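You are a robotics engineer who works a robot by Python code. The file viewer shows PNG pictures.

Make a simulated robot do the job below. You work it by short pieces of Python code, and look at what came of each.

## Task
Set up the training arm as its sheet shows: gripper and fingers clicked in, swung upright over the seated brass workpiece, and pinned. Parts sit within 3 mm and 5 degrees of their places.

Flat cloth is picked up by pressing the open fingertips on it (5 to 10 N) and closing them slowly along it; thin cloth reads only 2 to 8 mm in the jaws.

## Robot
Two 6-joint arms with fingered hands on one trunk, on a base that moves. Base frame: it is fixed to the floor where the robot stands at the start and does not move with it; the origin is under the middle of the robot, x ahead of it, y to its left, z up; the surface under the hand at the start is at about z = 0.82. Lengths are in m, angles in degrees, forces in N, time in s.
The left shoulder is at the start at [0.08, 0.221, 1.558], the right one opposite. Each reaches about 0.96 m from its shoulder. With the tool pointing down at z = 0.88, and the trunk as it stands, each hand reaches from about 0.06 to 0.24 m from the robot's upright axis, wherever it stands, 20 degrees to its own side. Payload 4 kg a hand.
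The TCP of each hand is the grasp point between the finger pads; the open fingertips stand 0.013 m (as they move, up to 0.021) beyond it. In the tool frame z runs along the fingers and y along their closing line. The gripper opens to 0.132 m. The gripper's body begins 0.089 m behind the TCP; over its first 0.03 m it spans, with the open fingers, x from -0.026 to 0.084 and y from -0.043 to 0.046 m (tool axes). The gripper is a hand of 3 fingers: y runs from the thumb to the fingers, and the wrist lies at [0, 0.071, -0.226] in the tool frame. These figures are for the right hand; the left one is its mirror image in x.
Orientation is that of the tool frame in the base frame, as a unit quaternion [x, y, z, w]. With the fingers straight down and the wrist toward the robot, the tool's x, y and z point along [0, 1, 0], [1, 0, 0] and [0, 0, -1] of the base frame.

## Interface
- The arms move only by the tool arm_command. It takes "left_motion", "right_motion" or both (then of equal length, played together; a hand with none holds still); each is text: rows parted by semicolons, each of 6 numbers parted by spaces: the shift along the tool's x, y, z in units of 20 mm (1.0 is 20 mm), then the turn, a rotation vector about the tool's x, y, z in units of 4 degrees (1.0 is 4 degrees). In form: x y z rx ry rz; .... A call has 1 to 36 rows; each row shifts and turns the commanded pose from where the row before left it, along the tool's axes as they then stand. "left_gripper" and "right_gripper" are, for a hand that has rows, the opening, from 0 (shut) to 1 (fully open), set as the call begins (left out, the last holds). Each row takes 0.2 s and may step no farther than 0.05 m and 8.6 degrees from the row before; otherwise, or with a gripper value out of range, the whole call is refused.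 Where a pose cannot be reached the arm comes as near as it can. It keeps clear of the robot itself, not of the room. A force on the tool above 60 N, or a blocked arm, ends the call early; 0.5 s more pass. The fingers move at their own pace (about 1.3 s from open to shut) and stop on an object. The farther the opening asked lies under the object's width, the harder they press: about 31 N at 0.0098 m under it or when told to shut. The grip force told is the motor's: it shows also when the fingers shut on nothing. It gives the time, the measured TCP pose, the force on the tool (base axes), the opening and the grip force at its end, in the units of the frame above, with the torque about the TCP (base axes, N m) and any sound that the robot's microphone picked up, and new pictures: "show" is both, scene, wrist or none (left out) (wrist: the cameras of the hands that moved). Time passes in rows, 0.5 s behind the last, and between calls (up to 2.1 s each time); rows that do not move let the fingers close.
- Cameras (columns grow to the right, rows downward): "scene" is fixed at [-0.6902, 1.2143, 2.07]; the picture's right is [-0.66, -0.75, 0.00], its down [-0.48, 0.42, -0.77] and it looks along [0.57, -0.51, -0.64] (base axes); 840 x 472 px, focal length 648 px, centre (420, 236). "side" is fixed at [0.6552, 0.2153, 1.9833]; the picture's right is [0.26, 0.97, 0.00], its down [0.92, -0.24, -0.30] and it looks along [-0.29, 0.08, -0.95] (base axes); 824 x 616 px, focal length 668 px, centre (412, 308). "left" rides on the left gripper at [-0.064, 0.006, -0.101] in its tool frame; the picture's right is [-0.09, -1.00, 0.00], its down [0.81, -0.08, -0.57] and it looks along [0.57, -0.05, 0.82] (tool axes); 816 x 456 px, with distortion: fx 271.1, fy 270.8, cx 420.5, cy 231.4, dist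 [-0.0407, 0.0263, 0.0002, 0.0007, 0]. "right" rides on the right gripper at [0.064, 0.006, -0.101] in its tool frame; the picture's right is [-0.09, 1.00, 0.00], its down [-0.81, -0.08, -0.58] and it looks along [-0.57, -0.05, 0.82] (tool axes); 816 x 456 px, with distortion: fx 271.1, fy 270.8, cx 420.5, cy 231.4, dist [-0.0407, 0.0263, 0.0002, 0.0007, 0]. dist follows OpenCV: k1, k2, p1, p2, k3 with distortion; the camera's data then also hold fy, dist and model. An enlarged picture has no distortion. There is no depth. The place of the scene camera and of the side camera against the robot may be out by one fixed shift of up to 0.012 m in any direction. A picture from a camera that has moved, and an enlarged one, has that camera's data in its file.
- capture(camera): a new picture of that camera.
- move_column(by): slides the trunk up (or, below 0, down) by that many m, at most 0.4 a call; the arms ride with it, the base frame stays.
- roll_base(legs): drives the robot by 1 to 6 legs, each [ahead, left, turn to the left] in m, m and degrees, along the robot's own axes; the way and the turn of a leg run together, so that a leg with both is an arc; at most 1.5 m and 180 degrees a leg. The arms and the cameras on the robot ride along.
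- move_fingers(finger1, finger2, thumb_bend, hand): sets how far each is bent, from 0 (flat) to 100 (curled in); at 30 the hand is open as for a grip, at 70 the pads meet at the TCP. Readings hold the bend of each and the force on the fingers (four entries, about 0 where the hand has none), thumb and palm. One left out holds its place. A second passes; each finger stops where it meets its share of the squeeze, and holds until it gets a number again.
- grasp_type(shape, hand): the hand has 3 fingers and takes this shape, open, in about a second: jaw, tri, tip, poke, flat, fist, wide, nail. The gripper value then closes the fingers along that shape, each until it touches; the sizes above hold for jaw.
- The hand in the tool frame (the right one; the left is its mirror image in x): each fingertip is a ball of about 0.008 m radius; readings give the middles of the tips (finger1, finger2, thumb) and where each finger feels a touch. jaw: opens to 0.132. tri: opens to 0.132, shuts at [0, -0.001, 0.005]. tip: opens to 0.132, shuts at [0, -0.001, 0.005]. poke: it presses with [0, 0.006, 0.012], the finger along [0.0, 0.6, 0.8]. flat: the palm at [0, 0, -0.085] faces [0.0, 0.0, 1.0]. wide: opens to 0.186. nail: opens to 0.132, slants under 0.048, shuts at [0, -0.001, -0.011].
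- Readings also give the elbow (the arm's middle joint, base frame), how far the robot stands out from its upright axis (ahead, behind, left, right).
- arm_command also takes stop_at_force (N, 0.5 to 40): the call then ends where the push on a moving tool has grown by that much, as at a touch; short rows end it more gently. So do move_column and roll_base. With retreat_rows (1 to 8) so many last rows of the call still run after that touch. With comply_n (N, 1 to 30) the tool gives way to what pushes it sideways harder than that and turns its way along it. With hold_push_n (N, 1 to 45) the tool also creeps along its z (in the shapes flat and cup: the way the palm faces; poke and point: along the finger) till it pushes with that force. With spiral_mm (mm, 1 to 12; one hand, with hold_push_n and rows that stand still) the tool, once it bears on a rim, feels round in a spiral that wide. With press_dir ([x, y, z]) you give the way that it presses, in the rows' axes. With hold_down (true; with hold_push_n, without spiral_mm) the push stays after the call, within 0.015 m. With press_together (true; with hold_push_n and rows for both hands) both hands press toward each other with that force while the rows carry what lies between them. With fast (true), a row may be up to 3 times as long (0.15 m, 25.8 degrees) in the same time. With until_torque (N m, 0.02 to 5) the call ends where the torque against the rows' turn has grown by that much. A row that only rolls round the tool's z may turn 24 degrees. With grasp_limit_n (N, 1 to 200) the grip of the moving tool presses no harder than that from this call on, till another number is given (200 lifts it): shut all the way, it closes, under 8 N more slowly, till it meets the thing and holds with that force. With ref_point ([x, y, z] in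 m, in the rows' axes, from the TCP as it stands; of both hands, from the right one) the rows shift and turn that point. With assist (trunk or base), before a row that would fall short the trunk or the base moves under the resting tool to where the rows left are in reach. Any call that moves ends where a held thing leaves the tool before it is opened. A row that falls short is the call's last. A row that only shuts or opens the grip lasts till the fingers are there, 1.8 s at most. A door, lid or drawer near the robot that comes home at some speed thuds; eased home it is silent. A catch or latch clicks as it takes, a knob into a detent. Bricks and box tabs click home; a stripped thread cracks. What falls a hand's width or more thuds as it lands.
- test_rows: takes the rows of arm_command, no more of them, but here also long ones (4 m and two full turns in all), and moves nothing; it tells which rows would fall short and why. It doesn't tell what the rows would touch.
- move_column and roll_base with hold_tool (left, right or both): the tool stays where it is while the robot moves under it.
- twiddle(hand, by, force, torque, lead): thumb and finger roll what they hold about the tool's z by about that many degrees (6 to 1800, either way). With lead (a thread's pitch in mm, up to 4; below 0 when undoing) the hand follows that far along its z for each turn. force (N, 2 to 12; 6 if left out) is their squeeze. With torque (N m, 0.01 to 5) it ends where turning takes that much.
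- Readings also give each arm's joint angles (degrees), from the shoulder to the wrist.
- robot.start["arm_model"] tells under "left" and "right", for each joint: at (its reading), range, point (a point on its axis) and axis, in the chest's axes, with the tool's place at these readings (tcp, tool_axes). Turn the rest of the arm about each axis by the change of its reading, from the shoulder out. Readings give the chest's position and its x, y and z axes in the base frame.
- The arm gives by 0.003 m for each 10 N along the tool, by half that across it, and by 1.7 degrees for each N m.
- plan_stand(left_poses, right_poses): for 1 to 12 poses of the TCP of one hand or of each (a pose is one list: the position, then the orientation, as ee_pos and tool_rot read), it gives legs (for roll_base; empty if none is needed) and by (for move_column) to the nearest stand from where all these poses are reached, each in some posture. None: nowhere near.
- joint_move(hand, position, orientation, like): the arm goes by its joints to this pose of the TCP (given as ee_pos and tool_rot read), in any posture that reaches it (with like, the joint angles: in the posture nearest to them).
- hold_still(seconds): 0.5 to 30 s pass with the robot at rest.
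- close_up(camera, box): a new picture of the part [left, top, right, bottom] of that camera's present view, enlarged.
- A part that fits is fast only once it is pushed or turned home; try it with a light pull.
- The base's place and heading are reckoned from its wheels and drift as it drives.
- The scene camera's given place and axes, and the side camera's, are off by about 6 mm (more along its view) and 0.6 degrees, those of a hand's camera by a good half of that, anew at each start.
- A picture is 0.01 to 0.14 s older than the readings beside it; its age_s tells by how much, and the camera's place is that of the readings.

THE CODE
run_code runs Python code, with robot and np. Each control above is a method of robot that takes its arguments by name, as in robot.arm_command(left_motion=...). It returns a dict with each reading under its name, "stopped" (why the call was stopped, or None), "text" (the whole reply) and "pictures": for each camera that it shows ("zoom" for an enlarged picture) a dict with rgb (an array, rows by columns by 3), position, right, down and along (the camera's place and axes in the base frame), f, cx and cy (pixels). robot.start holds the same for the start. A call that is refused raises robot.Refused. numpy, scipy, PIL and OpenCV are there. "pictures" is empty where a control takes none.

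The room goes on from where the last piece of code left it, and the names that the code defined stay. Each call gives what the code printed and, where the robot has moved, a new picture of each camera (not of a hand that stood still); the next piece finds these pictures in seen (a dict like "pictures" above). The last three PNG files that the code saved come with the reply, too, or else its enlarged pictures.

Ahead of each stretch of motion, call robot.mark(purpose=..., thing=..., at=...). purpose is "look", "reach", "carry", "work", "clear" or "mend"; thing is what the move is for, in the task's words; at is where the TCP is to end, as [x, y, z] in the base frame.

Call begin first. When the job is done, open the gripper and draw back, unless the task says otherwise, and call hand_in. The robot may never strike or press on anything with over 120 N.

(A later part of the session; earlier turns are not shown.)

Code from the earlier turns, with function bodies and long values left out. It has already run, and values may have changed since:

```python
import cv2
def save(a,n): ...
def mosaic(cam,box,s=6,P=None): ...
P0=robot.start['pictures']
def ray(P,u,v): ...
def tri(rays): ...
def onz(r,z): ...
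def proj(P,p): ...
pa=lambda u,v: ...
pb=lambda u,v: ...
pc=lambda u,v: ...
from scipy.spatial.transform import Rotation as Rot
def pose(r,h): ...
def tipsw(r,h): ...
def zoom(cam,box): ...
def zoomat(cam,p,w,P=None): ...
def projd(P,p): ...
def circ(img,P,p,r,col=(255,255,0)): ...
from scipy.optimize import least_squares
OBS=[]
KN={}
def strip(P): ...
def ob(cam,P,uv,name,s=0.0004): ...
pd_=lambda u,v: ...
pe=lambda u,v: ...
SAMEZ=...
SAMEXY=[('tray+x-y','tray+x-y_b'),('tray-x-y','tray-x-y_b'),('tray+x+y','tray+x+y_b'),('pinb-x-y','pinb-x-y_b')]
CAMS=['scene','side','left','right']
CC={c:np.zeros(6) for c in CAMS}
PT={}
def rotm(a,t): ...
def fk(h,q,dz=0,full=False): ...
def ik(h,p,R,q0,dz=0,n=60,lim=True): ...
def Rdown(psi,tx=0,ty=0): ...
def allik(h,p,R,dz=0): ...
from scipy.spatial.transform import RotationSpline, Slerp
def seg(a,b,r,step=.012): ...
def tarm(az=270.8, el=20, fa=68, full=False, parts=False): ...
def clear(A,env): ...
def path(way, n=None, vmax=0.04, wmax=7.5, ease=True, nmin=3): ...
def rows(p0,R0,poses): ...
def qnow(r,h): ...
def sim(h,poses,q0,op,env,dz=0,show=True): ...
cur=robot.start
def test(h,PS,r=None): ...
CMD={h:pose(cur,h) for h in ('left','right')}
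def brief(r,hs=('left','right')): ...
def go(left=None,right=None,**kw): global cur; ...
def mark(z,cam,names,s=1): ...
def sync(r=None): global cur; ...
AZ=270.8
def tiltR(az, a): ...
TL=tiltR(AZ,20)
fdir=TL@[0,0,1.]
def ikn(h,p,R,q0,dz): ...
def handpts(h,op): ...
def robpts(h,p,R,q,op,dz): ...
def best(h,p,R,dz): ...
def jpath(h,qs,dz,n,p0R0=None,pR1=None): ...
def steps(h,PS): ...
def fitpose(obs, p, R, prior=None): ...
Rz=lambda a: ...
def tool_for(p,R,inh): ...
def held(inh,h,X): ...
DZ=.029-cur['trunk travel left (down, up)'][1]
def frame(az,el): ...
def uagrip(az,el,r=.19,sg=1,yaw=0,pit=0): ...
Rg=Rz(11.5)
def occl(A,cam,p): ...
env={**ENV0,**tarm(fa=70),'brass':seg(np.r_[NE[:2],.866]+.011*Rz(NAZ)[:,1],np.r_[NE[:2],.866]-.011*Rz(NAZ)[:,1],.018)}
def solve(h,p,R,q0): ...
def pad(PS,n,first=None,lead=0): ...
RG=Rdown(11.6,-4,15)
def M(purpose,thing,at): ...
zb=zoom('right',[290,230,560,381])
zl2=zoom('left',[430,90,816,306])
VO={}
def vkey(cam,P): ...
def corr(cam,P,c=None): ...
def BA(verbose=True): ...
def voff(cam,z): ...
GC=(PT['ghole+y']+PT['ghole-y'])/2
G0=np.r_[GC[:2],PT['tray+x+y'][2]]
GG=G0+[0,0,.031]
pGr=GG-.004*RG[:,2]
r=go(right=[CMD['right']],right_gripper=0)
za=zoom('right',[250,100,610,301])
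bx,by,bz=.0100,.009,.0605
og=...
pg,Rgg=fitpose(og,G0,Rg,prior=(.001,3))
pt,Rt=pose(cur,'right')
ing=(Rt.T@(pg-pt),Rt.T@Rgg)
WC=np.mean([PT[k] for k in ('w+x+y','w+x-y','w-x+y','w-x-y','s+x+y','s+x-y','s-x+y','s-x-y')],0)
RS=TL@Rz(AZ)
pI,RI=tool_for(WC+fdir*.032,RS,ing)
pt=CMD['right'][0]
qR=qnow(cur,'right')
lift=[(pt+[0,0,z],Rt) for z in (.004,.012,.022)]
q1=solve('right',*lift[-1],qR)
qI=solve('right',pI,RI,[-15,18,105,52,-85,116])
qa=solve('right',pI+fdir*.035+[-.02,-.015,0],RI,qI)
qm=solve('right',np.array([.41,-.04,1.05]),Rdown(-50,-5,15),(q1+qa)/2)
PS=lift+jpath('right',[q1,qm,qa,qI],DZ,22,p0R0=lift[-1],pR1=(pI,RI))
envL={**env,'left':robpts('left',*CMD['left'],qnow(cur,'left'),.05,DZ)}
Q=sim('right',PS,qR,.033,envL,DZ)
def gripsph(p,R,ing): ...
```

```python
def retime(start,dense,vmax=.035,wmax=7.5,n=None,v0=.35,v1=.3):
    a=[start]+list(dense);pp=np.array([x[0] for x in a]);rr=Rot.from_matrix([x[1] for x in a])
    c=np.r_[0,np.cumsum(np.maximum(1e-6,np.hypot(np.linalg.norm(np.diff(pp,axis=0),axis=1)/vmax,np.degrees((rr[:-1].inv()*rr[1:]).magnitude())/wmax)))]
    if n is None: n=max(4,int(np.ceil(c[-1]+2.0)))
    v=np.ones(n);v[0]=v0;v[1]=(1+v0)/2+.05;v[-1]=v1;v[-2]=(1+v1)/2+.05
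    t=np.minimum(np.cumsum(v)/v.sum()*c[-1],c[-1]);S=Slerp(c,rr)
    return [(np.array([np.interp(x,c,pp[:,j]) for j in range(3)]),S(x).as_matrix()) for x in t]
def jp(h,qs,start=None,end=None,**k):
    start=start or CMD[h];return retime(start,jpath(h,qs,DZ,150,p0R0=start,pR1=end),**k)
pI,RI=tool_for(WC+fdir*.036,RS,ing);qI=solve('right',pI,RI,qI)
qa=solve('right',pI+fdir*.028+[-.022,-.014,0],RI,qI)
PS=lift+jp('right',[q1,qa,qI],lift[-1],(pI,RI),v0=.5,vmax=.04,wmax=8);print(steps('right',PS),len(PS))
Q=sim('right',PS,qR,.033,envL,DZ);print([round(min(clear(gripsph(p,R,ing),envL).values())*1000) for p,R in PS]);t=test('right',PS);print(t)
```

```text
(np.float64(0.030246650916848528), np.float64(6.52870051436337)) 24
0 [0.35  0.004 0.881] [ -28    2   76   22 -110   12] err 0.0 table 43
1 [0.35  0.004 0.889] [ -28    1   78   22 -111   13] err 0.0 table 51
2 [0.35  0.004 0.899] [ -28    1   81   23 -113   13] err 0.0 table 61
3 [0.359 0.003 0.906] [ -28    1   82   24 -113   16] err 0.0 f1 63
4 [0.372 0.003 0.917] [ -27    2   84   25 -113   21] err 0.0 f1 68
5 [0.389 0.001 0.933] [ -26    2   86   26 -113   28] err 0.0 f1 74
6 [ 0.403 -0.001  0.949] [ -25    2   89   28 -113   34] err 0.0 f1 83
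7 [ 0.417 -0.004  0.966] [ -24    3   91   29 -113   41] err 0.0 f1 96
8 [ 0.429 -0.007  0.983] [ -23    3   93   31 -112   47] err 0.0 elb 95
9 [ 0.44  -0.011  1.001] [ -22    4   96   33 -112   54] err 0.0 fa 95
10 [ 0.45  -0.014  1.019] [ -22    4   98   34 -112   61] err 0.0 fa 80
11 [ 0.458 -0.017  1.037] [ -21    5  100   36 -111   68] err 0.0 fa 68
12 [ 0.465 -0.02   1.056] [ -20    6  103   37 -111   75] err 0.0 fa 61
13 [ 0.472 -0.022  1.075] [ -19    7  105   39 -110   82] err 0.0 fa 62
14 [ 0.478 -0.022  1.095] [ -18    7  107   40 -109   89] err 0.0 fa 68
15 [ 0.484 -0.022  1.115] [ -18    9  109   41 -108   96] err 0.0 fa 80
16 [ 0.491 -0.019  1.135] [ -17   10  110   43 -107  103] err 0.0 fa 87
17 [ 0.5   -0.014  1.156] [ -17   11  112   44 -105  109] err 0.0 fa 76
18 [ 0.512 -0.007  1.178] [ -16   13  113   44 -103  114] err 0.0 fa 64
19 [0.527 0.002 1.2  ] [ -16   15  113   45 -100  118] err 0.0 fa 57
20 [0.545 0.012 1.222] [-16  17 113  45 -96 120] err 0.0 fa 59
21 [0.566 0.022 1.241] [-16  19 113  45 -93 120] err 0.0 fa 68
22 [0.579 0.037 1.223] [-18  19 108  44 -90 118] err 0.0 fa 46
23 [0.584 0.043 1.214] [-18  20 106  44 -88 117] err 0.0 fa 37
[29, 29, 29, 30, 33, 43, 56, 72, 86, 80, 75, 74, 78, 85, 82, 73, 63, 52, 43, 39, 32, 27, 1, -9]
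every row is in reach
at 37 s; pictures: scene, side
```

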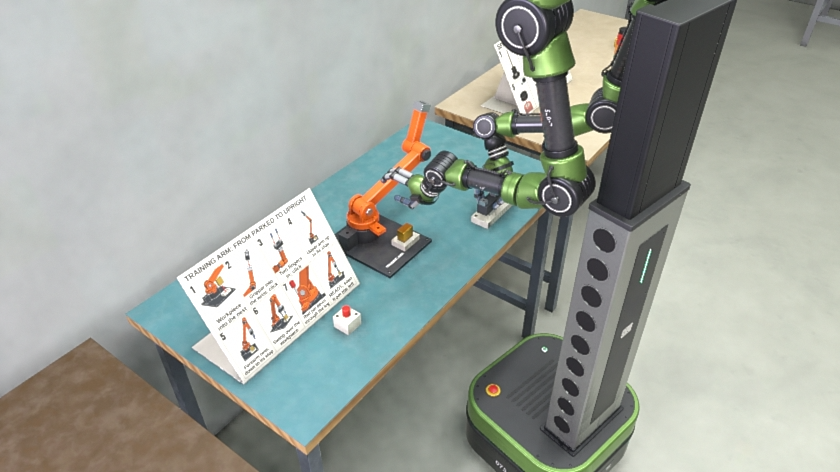

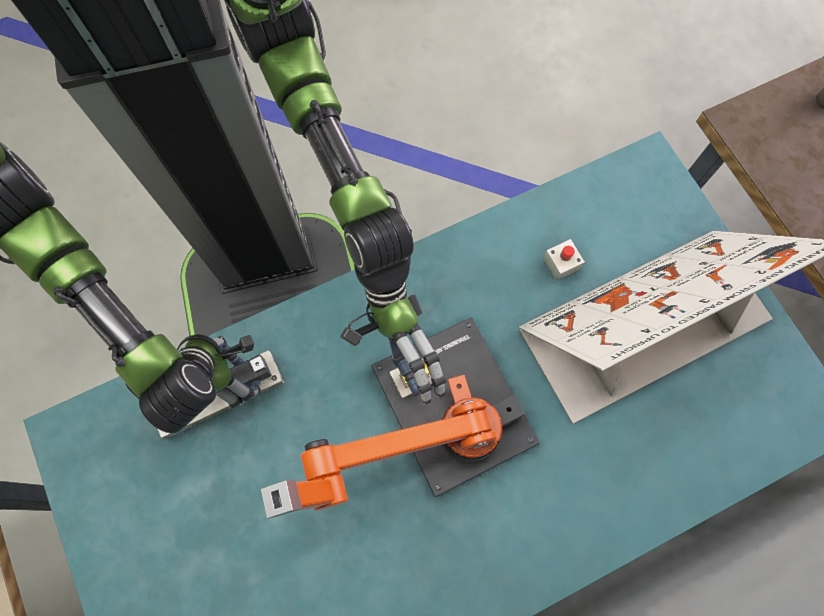

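```python
lift=[(pt+[0,0,z],Rt) for z in (.004,.011,.019,.027)];q1=solve('right',*lift[-1],qR)
qa=solve('right',pI+fdir*.018+[-.026,-.014,0],RI,qI)
PS=lift+jp('right',[q1,qa,qI],lift[-1],(pI,RI),v0=.45,v1=.2,vmax=.04,wmax=8)
cl=[round(min(clear(gripsph(p,R,ing),envL).values())*1000) for p,R in PS];t=test('right',PS);print(cl,t,steps('right',PS))
assert 'short' not in t and min(cl[:-3])>15
M('carry','gripper',tool_for(WC,RS,ing)[0])
r=go(right=PS)
za=zoom('right',[250,90,630,340]);zs=zoom('scene',[385,70,465,115]);zd=zoom('side',[225,455,335,537])
save(cv2.resize(za['rgb'],None,fx=2,fy=2,interpolation=cv2.INTER_CUBIC),'a.png')
ws=[k for k in PT if k[0] in 'ws' and k[1]!='c']
save(mark(zs,'scene',ws,2),'b.png');save(mark(zd,'side',ws,2),'c.png')
```

```text
[29, 29, 29, 30, 30, 31, 38, 49, 60, 69, 80, 93, 92, 93, 96, 100, 92, 77, 60, 44, 33, 29, 19, -3, -9] every row is in reach (np.float64(0.03171019393057027), np.float64(6.7879543289839095))
t 42.5 stopped None trunk [-0.837, 0.003]
right [0.587  0.042  1.2143] err mm [ 3.3 -0.6 -0.2] deg [ 0.26  0.14 -0.04] F [-0.4, -0.3, -2.2] T [0.01, -0.01, 0.0] op 0.0328 grip 31.0 q [-17.8, 19.8, 0.0, 105.2, 44.2, -88.0, 117.1]
  > right joints allow a turn about the tool's z of: [50.0, -40.0]
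s+x+y [715.7 661.3]
s+x-y [769.4 659.4]
s-x+y [815.  709.6]
s-x-y [869.9 707.7]
w+x+y [619.9 641.4]
w+x-y [792.6 640. ]
w-x+y [791.  727.4]
w-x-y [964.2 726. ]
wl+x+y [580.3 800.7]
wl-x+y [751.  889.9]
s+x+y [857.4 779.6]
s+x-y [737.2 820.5]
s-x+y [804.2 515.3]
s-x-y [683.2 555.8]
w+x+y [1009.7  831.3]
w+x-y [628.6 950.3]
w-x+y [913.5 383.2]
w-x-y [535.1 509.8]
wl+x+y [1151.9  805. ]
wl-x+y [1054.2  372.3]
at 43 s; pictures: scene, right, side, a.png, b.png, c.png
```

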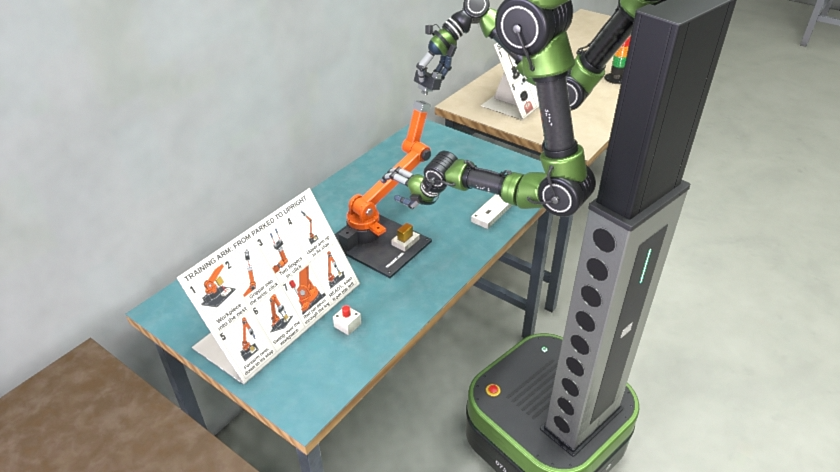

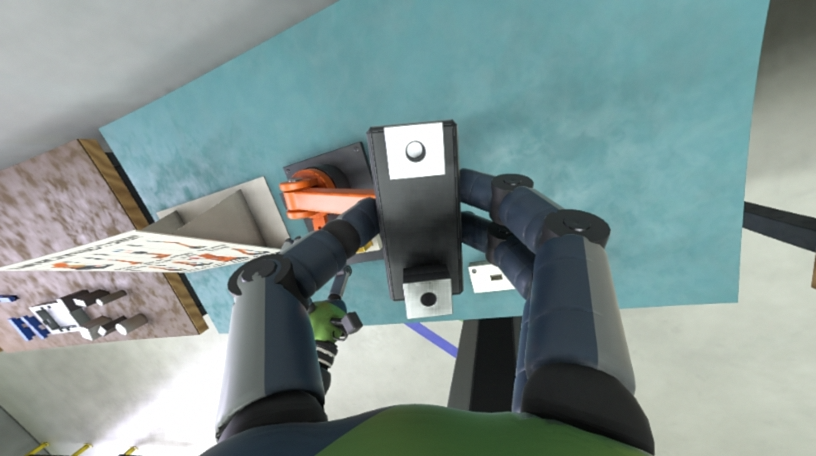

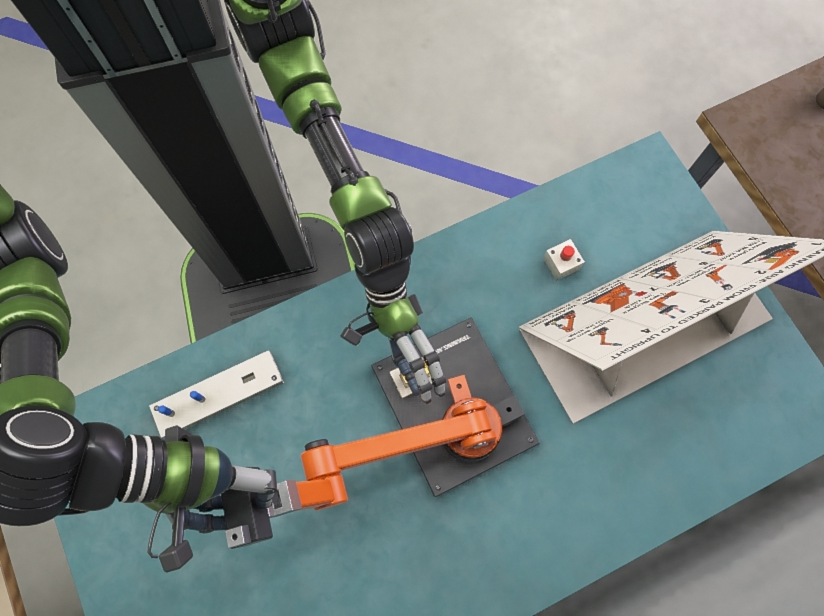

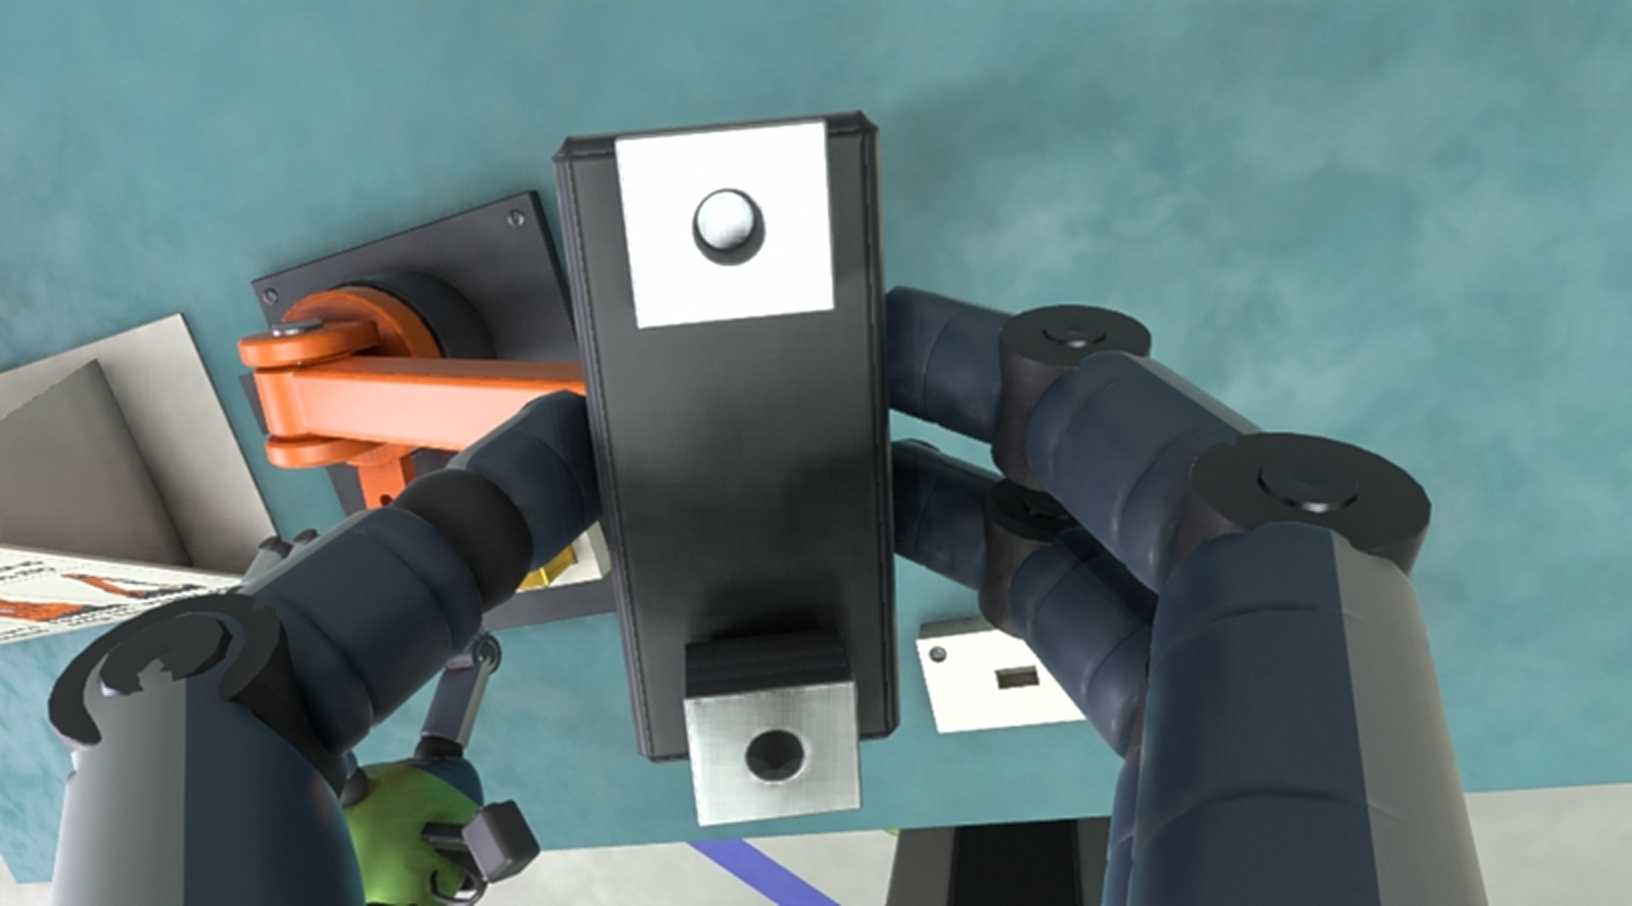

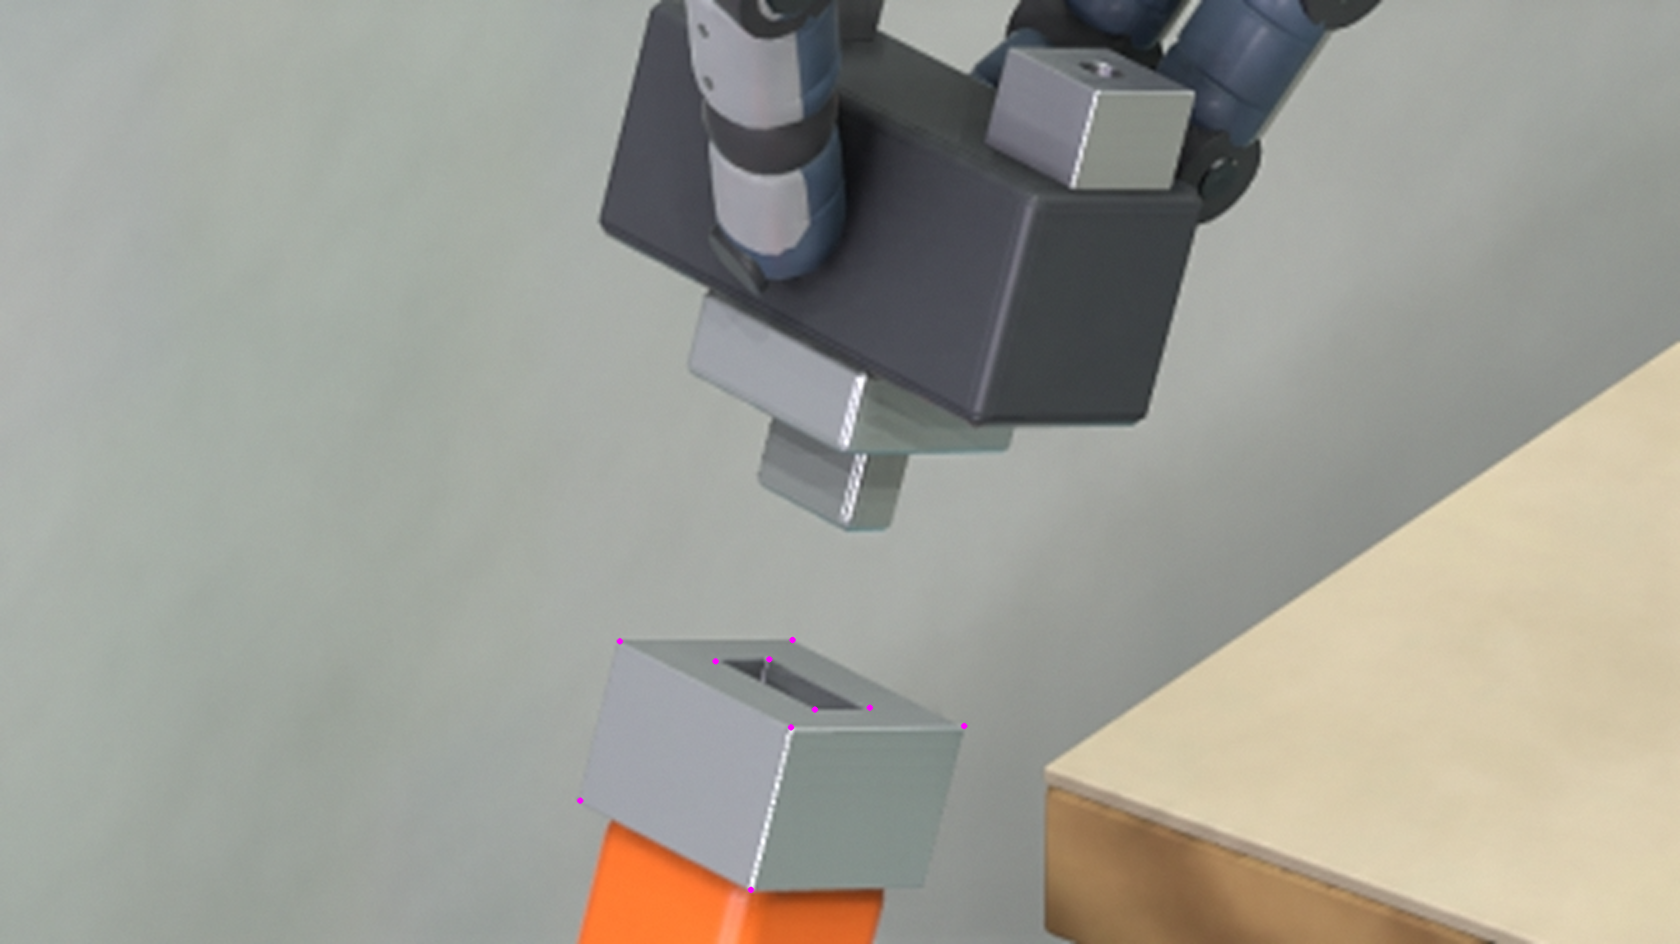

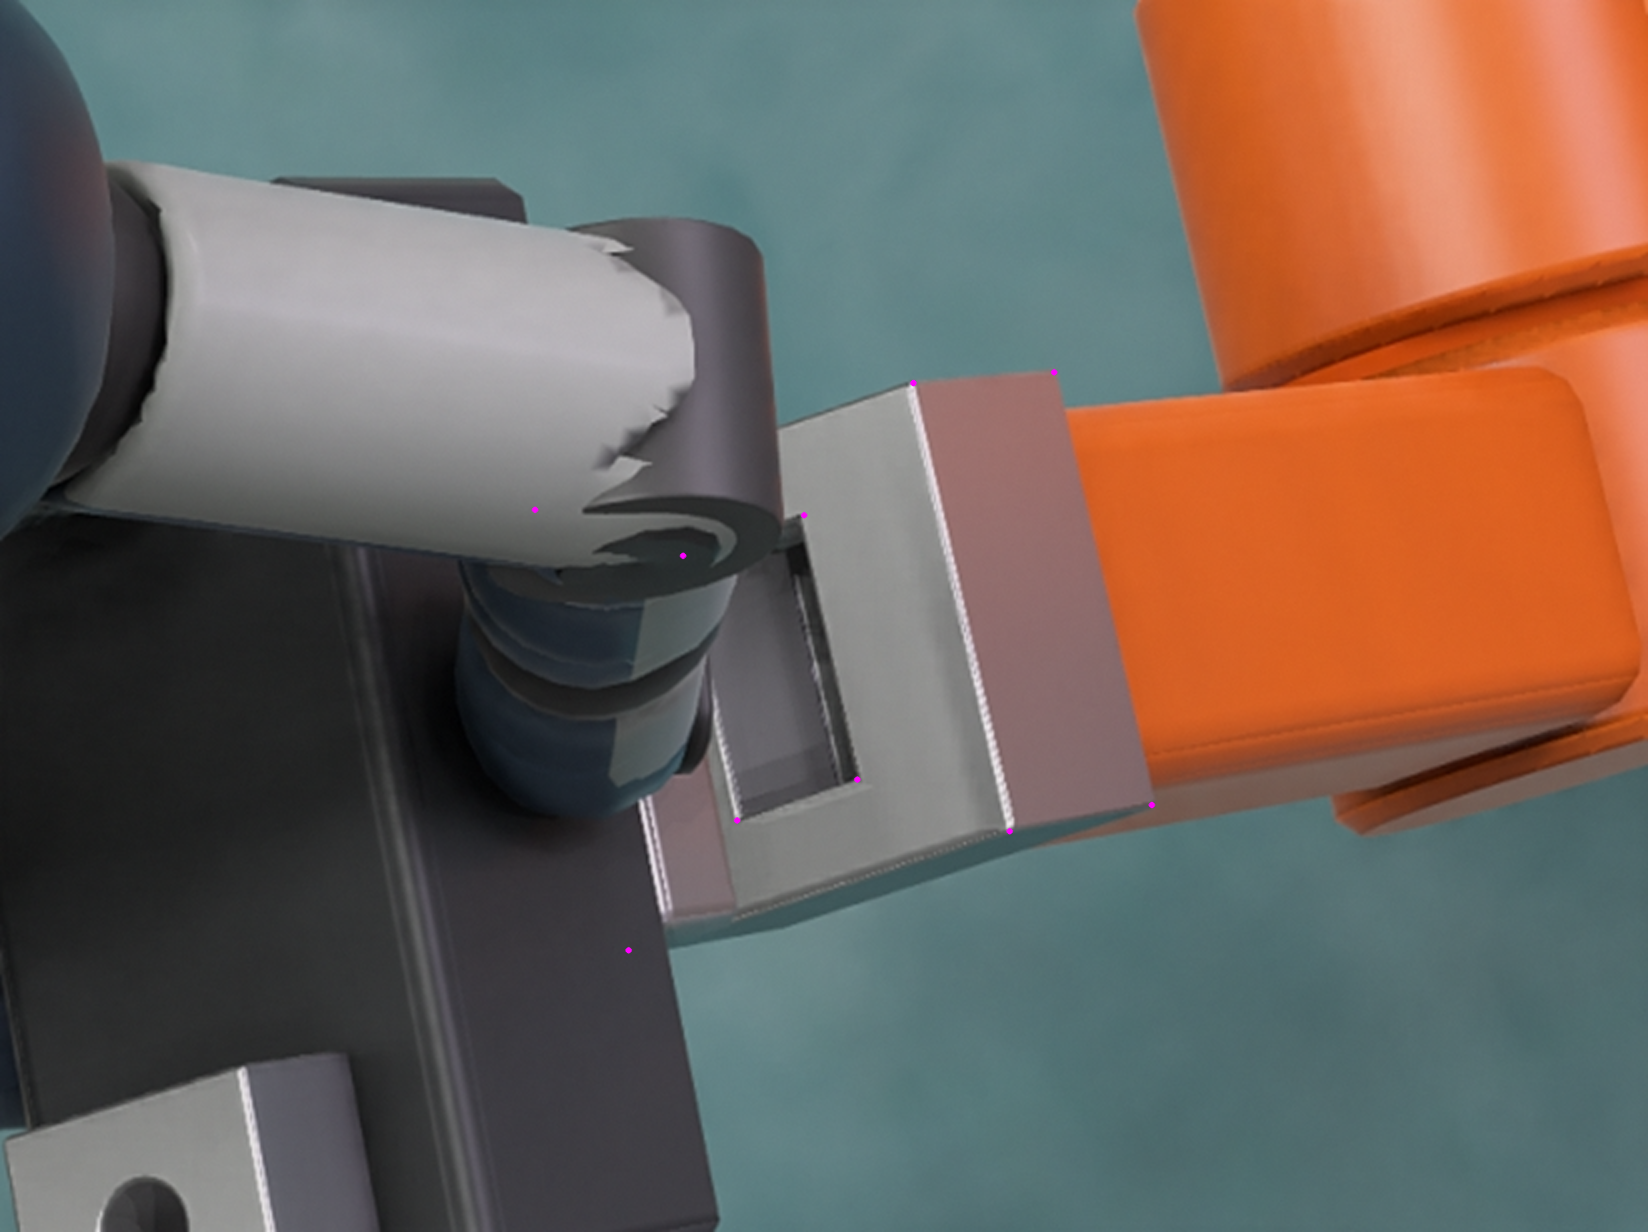

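```python
for k,uv in (('screw+x-y',(516,218)),('screw+x+y',(271,296)),('tscrew+y',(937,654)),('tray+x+y',(916,638)),('tray-x+y',(938,733))): ob('right',za,np.array(uv)/2,k,.0008)
for k,a_,cam,z,b_ in (('g1',(685,701),'scene',zs,(1010,48)),('g2',(854,681),'scene',zs,(1105,47)),('g3',(861,807),'scene',zs,(1194,92)),('g4',(698,826),'scene',zs,(1099,92)),('g5',(775,756),'scene',zs,(1102,69)),('g6',(637,328),'side',zd,(240,1067)),('g7',(835,308),'side',zd,(5,1138))):
    ob('right',za,np.array(a_)/2,k,.0002);ob(cam,z,np.array(b_)/2,k,.0003)
BA()
WC=np.mean([PT[k] for k in ('w+x+y','w+x-y','w-x+y','w-x-y','s+x+y','s+x-y','s-x+y','s-x-y')],0);print(WC)
# socket pose
ow=[]
for k,X in (('w+x+y',(-1,1,0)),('w+x-y',(1,1,0)),('w-x+y',(-1,-1,0)),('w-x-y',(1,-1,0)),('wl+x+y',(-1,1,-1)),('wl-x+y',(-1,-1,-1))): ow.append((PT[k],np.array(X)*[.0178,.0178,.0237]))
A_=np.array([o[0] for o in ow]);B_=np.array([o[1] for o in ow]);Rw=Rot.align_vectors(A_-A_.mean(0),B_-B_.mean(0))[0].as_matrix();print('socket vs nominal',np.degrees(Rot.from_matrix(RS.T@Rw).as_rotvec()))
QH,QS,QD=corr('right',za),corr('scene',zs),corr('side',zd)
def model(d):
    bx,by,bz,fx,fy,px,py,pl,Bx,By,Bz=d
    o=[(QH,uv,X,.0002) for uv,X in (((614,140),(-bx,.03+by,bz)),((825,120),(bx,.03+by,bz)),((835,308),(bx,.03-by,bz)),((637,328),(-bx,.03-by,bz)),((729,227),(0,.03,bz)),((685,701),(-bx,-.03+by,bz)),((854,681),(bx,-.03+by,bz)),((861,807),(bx,-.03-by,bz)),((698,826),(-bx,-.03-by,bz)),((775,756),(0,-.03,bz)))]
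    o+=[(QS,uv,X,.0003) for uv,X in (((1010,48),(-bx,-.03+by,bz)),((1105,47),(bx,-.03+by,bz)),((1194,92),(bx,-.03-by,bz)),((1099,92),(-bx,-.03-by,bz)),((687,370),(-fx,fy,0)),((845,452),(-fx,-fy,0)),((1009,450),(fx,-fy,0)),((756,483),(-px,py,-pl)),((846,531),(-px,-py,-pl)),((890,529),(px,-py,-pl)),((598,229),(-Bx,By,Bz)),((975,425),(-Bx,-By,Bz)),((1144,424),(Bx,-By,Bz)))]
    o+=[(QD,uv,X,.0003) for uv,X in (((240,1067),(-bx,.03-by,bz)),((5,1138),(bx,.03-by,bz)),((737,910),(-fx,fy,0)))]
    return o
d0=np.array([.01,.009,.0605,.017,.017,.005,.01,.016,.017,.04,.014]);p00=WC+fdir*.036
def f(x):
    Rr=RS@Rot.from_rotvec(x[3:6]).as_matrix();r=[]
    for P,uv,X,s in model(d0+x[6:]):
        o,d=ray(P,*(np.array(uv)/2));r.append(np.cross(p00+RS@x[:3]+Rr@np.array(X)-o,d)/s)
    return np.concatenate(r+[x[6:]/np.array([.002,.002,.0005]+[.003]*8)])
s=least_squares(f,np.zeros(17),x_scale=.001);x=s.x;GD=d0+x[6:]
print('shift mm',x[:3]*1000,'rot',np.degrees(x[3:6]),'dims',GD*1000,'rms',np.sqrt((s.fun**2).mean()))
pg=p00+RS@x[:3];Rgg=RS@Rot.from_rotvec(x[3:6]).as_matrix();print('plug tip in socket frame',RS.T@(pg+Rgg@[0,0,-GD[7]]-WC)*1000)
```

```text
scene [-0.04 -0.1   0.29] [  4.8   7.2 -11.6]
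side [ 0.07  0.07 -0.19] [-1.4 -6.1  5.1]
left [0.04 0.18 0.07] [ 0.3  2.5 -1.1]
right [-0.15 -0.08 -0.49] [ 0.5  1.3 -8.9]
  view left [0.3968 0.2063 1.0532] [-0.01  0.04  0.02] [ 0.1  0.3 -0.5]
  view left [0.4069 0.3274 1.0125] [ 0.03 -0.02  0.01] [-0.4 -0.5  0.1]
  view left [0.5753 0.3353 1.0439] [ 0.04 -0.01 -0.04] [ 0.  -0.4  0.1]
  view left [0.6786 0.2644 1.0556] [-0.03 -0.05 -0.04] [-0.6  0.4  0. ]
  view left [0.679  0.2642 0.993 ] [-0.02 -0.03  0.01] [-0.4  0.3  0.2]
  view right [0.322  0.0354 1.0406] [-0.04  0.05  0.03] [1.3 0.2 0. ]
  view right [0.3426 0.0373 0.9909] [ 0.03 -0.04 -0.01] [-0.5 -0.4 -0. ]
  view right [ 0.606  -0.1565  1.0428] [-0.01 -0.01  0.01] [-0.   0.1  0. ]
  view right [0.6193 0.0085 1.3242] [ 0.03 -0.02 -0.06] [-0.6 -0.3 -0.3]
rms 0.000339702131875819
   right tray+x+y 1.16
   side tip0right2 1.16
   scene tray-x-y_b 1.1
   side nin-x-y 1.09
   right tray-x+y 0.94
[0.5835 0.0667 1.1479]
socket vs nominal [-0.4331 -0.2401  0.2134]
shift mm [1.294  3.9055 2.5039] rot [ 0.9121 -1.1679 -0.0622] dims [ 9.7912  8.7228 59.4331 16.6488 16.1543  4.5098  9.3027 13.9732 17.1235 38.8043 12.3589] rms 0.5461047851233223
plug tip in socket frame [ 1.5789  4.1278 24.5354]
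at 43 s; pictures: none, as the robot has not moved
```

```python
def shift(h,pcur,Rcur,pgoal,Rgoal):
    # move the commanded pose by the rigid motion that takes the part from where it is seen to the goal
    p,R=CMD[h];pm=pose(cur,h)[0];dR=Rgoal@Rcur.T
    return p+(pgoal+dR@(pm-pcur)-pm),dR@R
RSm=RS@Rot.from_rotvec(np.radians([-.2,-.1,.1])).as_matrix()
tgt=shift('right',pg,Rgg,WC+fdir*.018,RSm)
PS=path([CMD['right'],tgt],n=4)
r=go(right=PS)
def overlay(z,cam,p,R,pts,s=2,extra=()):
    return mark(z,cam,[p+R@np.array(X) for X in pts]+list(extra),s)
bx,by,bz,fx,fy,px,py,pl,Bx,By,Bz=GD
gpts=[(-fx,fy,0),(-fx,-fy,0),(fx,-fy,0),(-px,py,-pl),(-px,-py,-pl),(px,-py,-pl),(-bx,.03-by,bz),(bx,.03-by,bz),(-bx,-.03-by,bz),(bx,-.03-by,bz),(0,.03,bz)]
zs=zoom('scene',[392,78,462,117]);zd=zoom('side',[225,465,335,547])
save(overlay(zs,'scene',WC+fdir*.018,RSm,gpts),'b.png');save(overlay(zd,'side',WC+fdir*.018,RSm,gpts),'c.png')
```

```text
t 43.7 stopped None trunk [-0.837, 0.003]
right [0.5833 0.049  1.1965] err mm [ 3.  -1.2  1. ] deg [-0.25  0.   -0.16] F [0.1, -0.4, -1.1] T [0.01, 0.0, 0.0] op 0.0328 grip 31.3 q [-18.4, 18.8, 0.0, 103.3, 45.0, -85.9, 115.8]
  > right joints allow a turn about the tool's z of: [50.0, -40.0]
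[0.5994 0.0765 1.1705] [590.3 408.3]
[0.5671 0.0759 1.1706] [769.9 499.1]
[0.5676 0.0446 1.1592] [956.4 499.4]
[0.5927 0.0697 1.1532] [669.1 537.1]
[0.5741 0.0694 1.1533] [771.9 589.6]
[0.5742 0.0609 1.1502] [822.4 589.3]
[0.5452 0.0489 1.2242] [1061.1   85.3]
[0.5455 0.0305 1.2175] [1171.1   88.5]
[0.5994 0.0765 1.1705] [878.7 683.2]
[0.5671 0.0759 1.1706] [790.3 268.3]
[0.5676 0.0446 1.1592] [429.8 385.8]
[0.5927 0.0697 1.1532] [817.1 622.5]
[0.5741 0.0694 1.1533] [767.6 388.2]
[0.5742 0.0609 1.1502] [671.  419.3]
[0.6052 0.0499 1.224 ] [396.7 850.5]
[0.6055 0.0315 1.2174] [167.6 922.1]
[0.5452 0.0489 1.2242] [233.5  27.2]
[0.5455 0.0305 1.2175] [ 10.8 102.5]
[0.614  0.0408 1.2207] [ 305.6 1009.1]
at 44 s; pictures: scene, right, side, b.png, c.png
```

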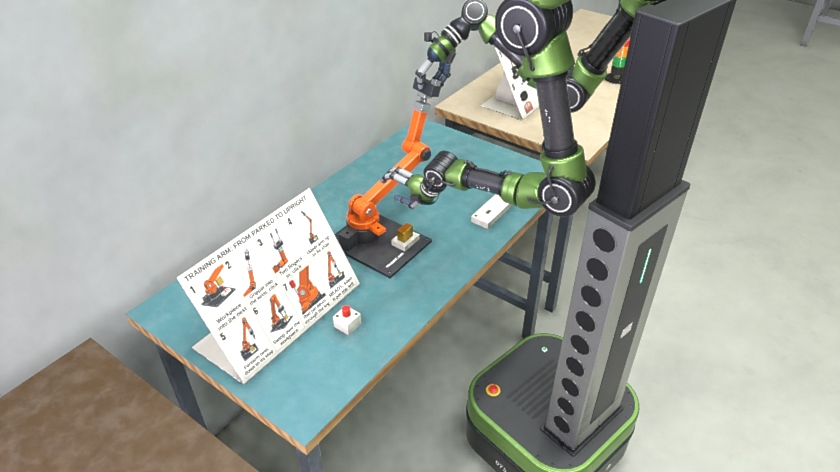

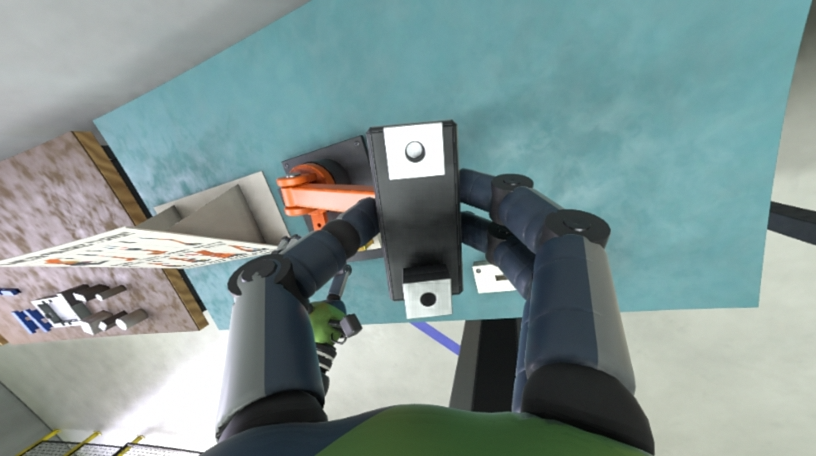

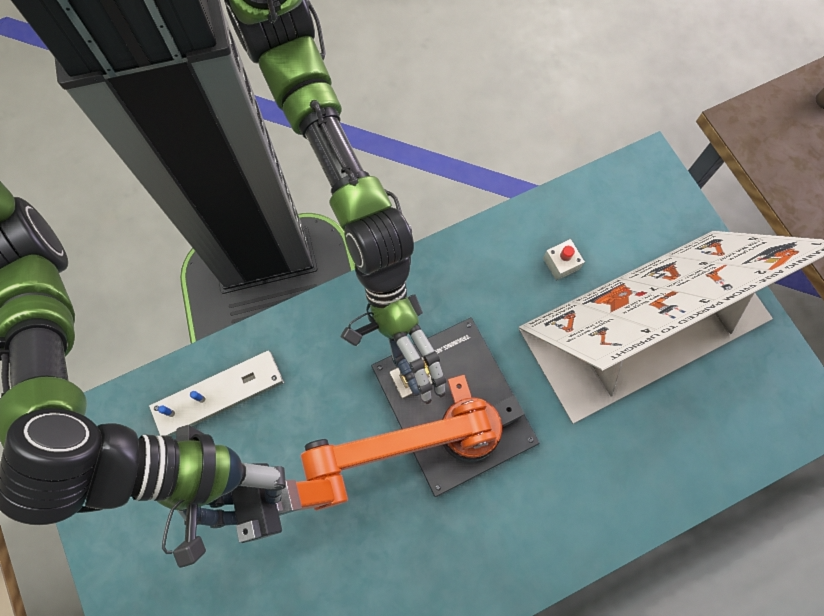

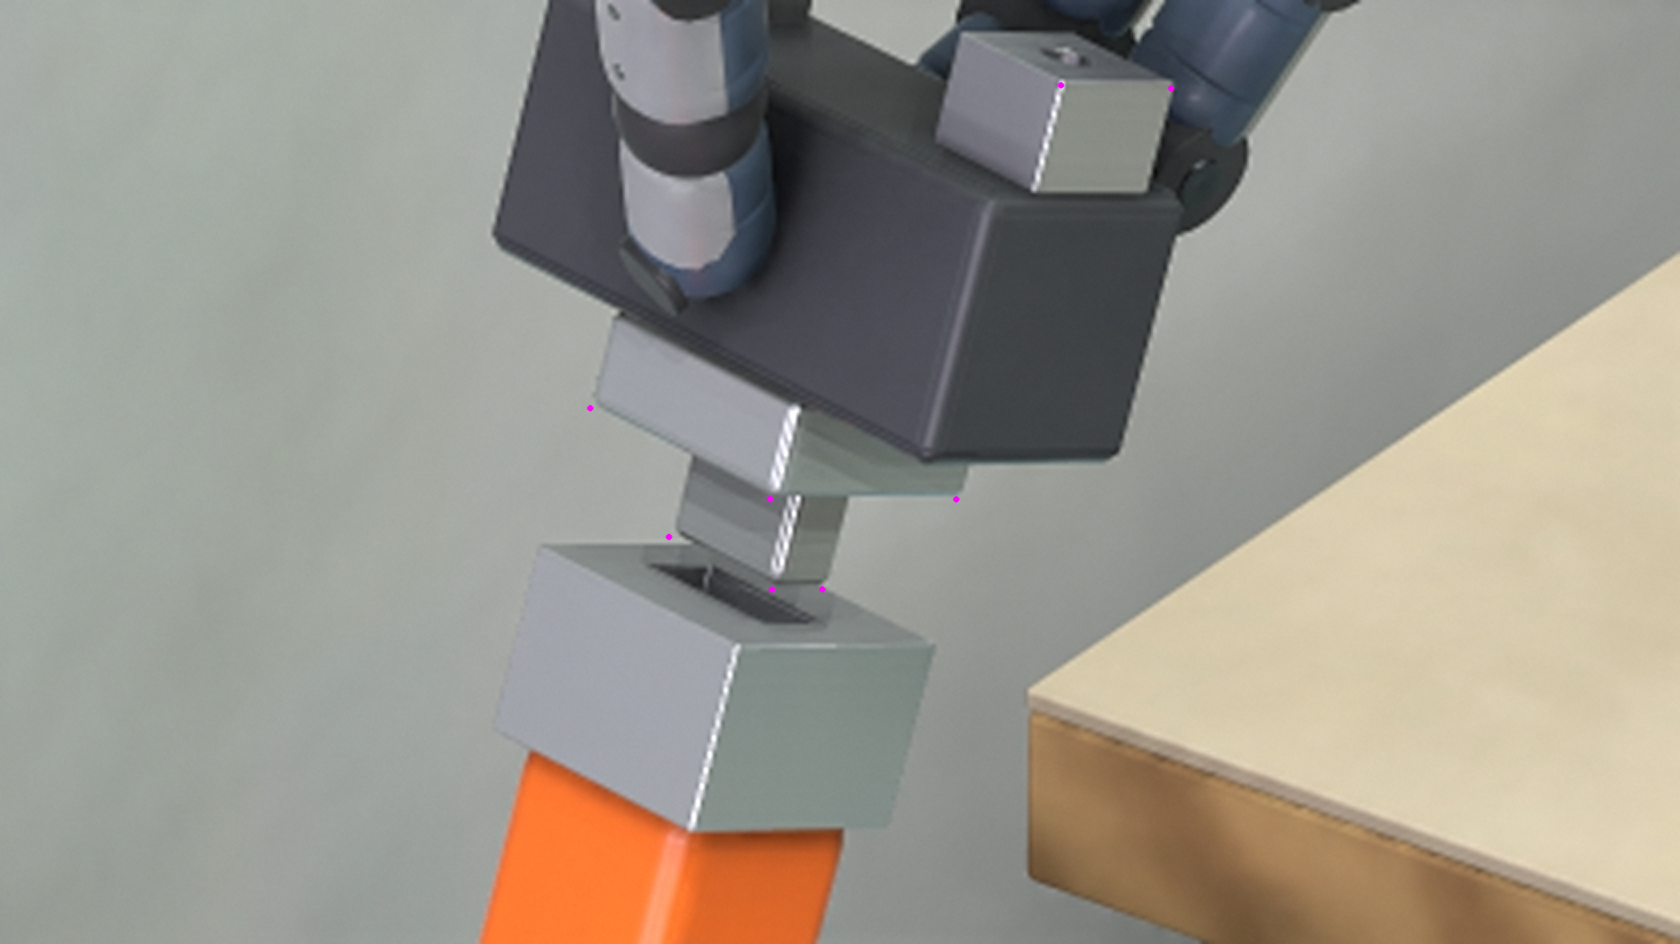

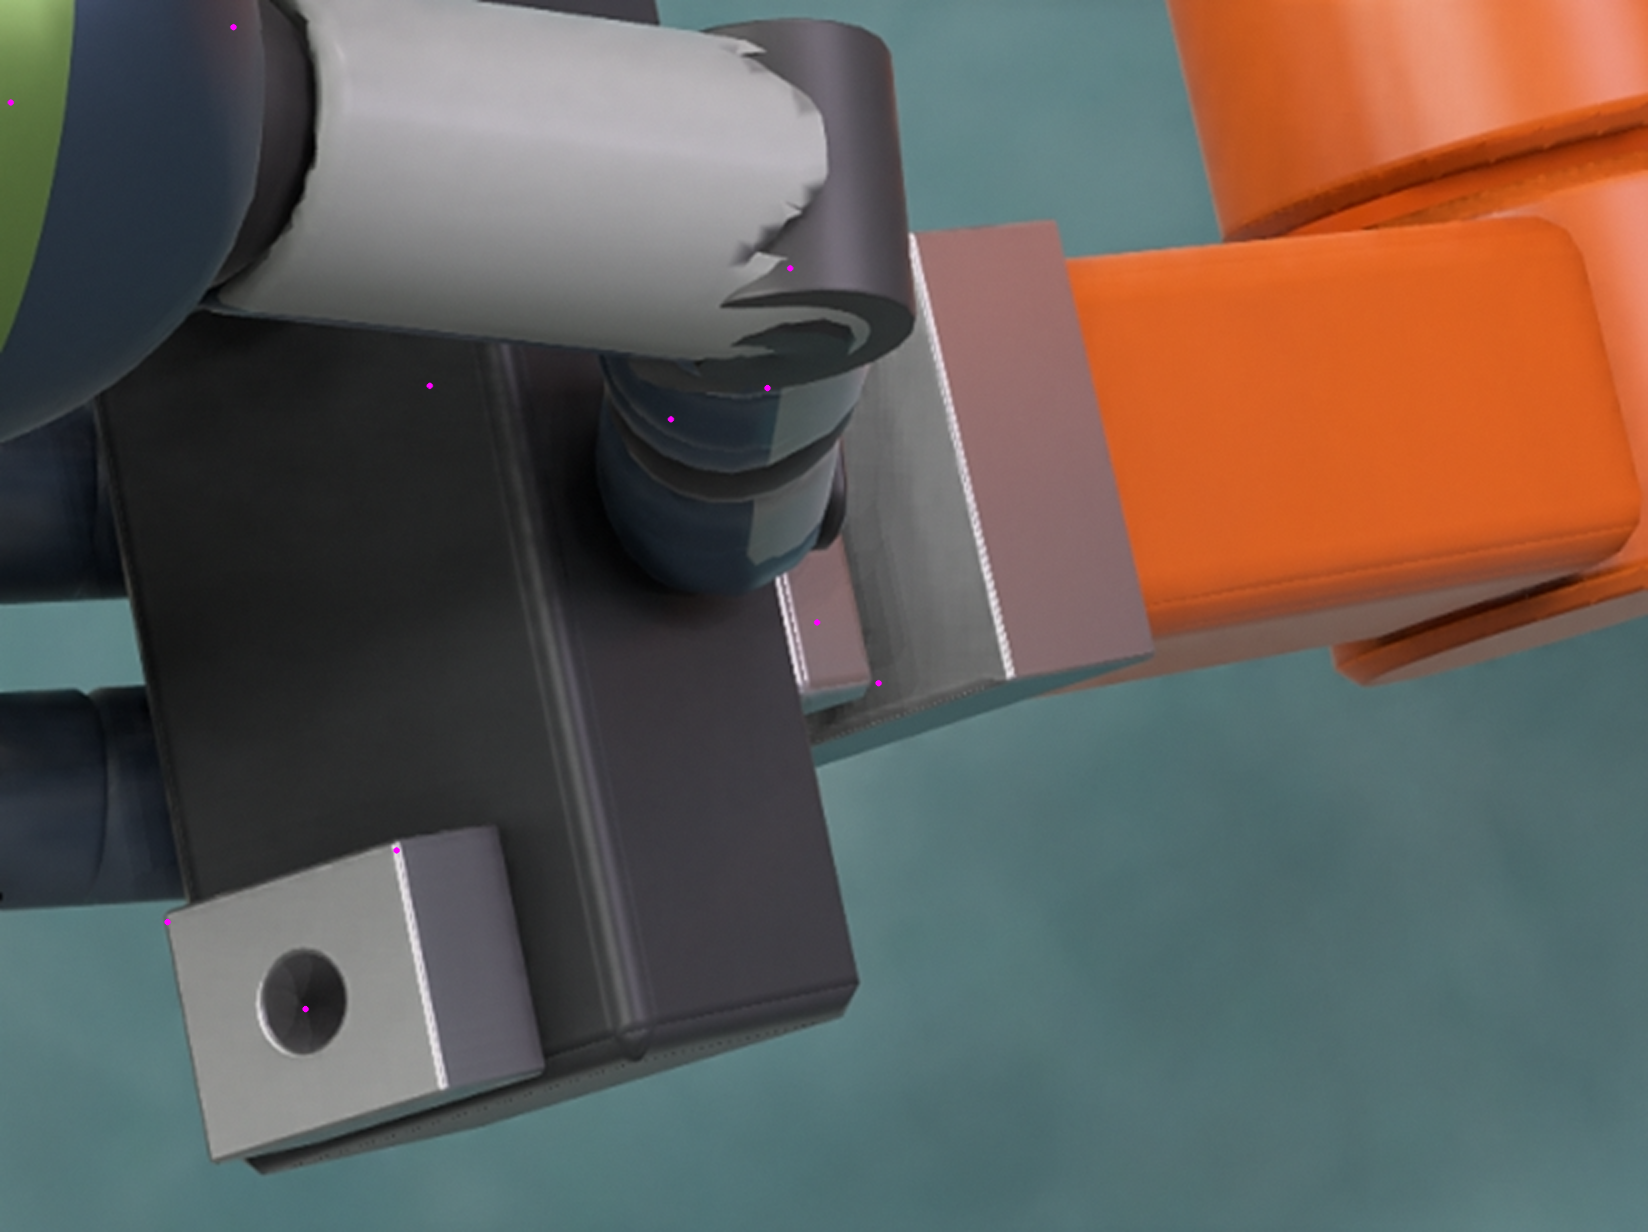

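```python
p,R=CMD['right'];pstart=pose(cur,'right')[0];off=-.0005*RS[:,0]+.0001*RS[:,1]
M('work','gripper',pstart-fdir*.019)
PS=[(p+off-fdir*d,R) for d in (.003,.006,.009,.012,.015,.017,.019,.021,.023,.025)]
r=go(right=PS,stop_at_force=15)
print('moved',RS.T@(pose(cur,'right')[0]-pstart)*1000,'F',RS.T@np.array(r['right_contact_force']))
zs=zoom('scene',[392,78,462,117]);save(overlay(zs,'scene',WC,RSm,gpts[:3]+gpts[8:10],extra=['w+x+y','w-x+y','w-x-y','wl-x+y']),'b.png')
```

```text
t 46.1 stopped None trunk [-0.837, 0.003]
right [0.5833 0.0562 1.1782] err mm [ 3.  -3.1  6. ] deg [ 0.21 -0.24 -0.13] F [1.4, -7.1, 7.8] T [0.19, -0.04, 0.01] op 0.0331 grip 31.2 q [-19.1, 17.9, 0.0, 101.0, 45.0, -82.9, 113.9]
  > right joints allow a turn about the tool's z of: [50.0, -50.0]
  > heard: snap
moved [ -0.5062   0.1005 -19.6587] F [4.0218 1.3007 9.7644]
[0.5994 0.0826 1.1536] [554.5 549.1]
[0.5671 0.0821 1.1537] [733.  640.9]
[0.5676 0.0508 1.1423] [919.2 639.5]
[0.5451 0.055  1.2073] [1022.3  231.3]
[0.5454 0.0366 1.2006] [1132.2  233.4]
w+x+y [539.9 545.6]
w-x+y [735.8 644.1]
w-x-y [933.9 642.5]
wl-x+y [690. 830.]
at 46 s; pictures: scene, right, side, b.png
```

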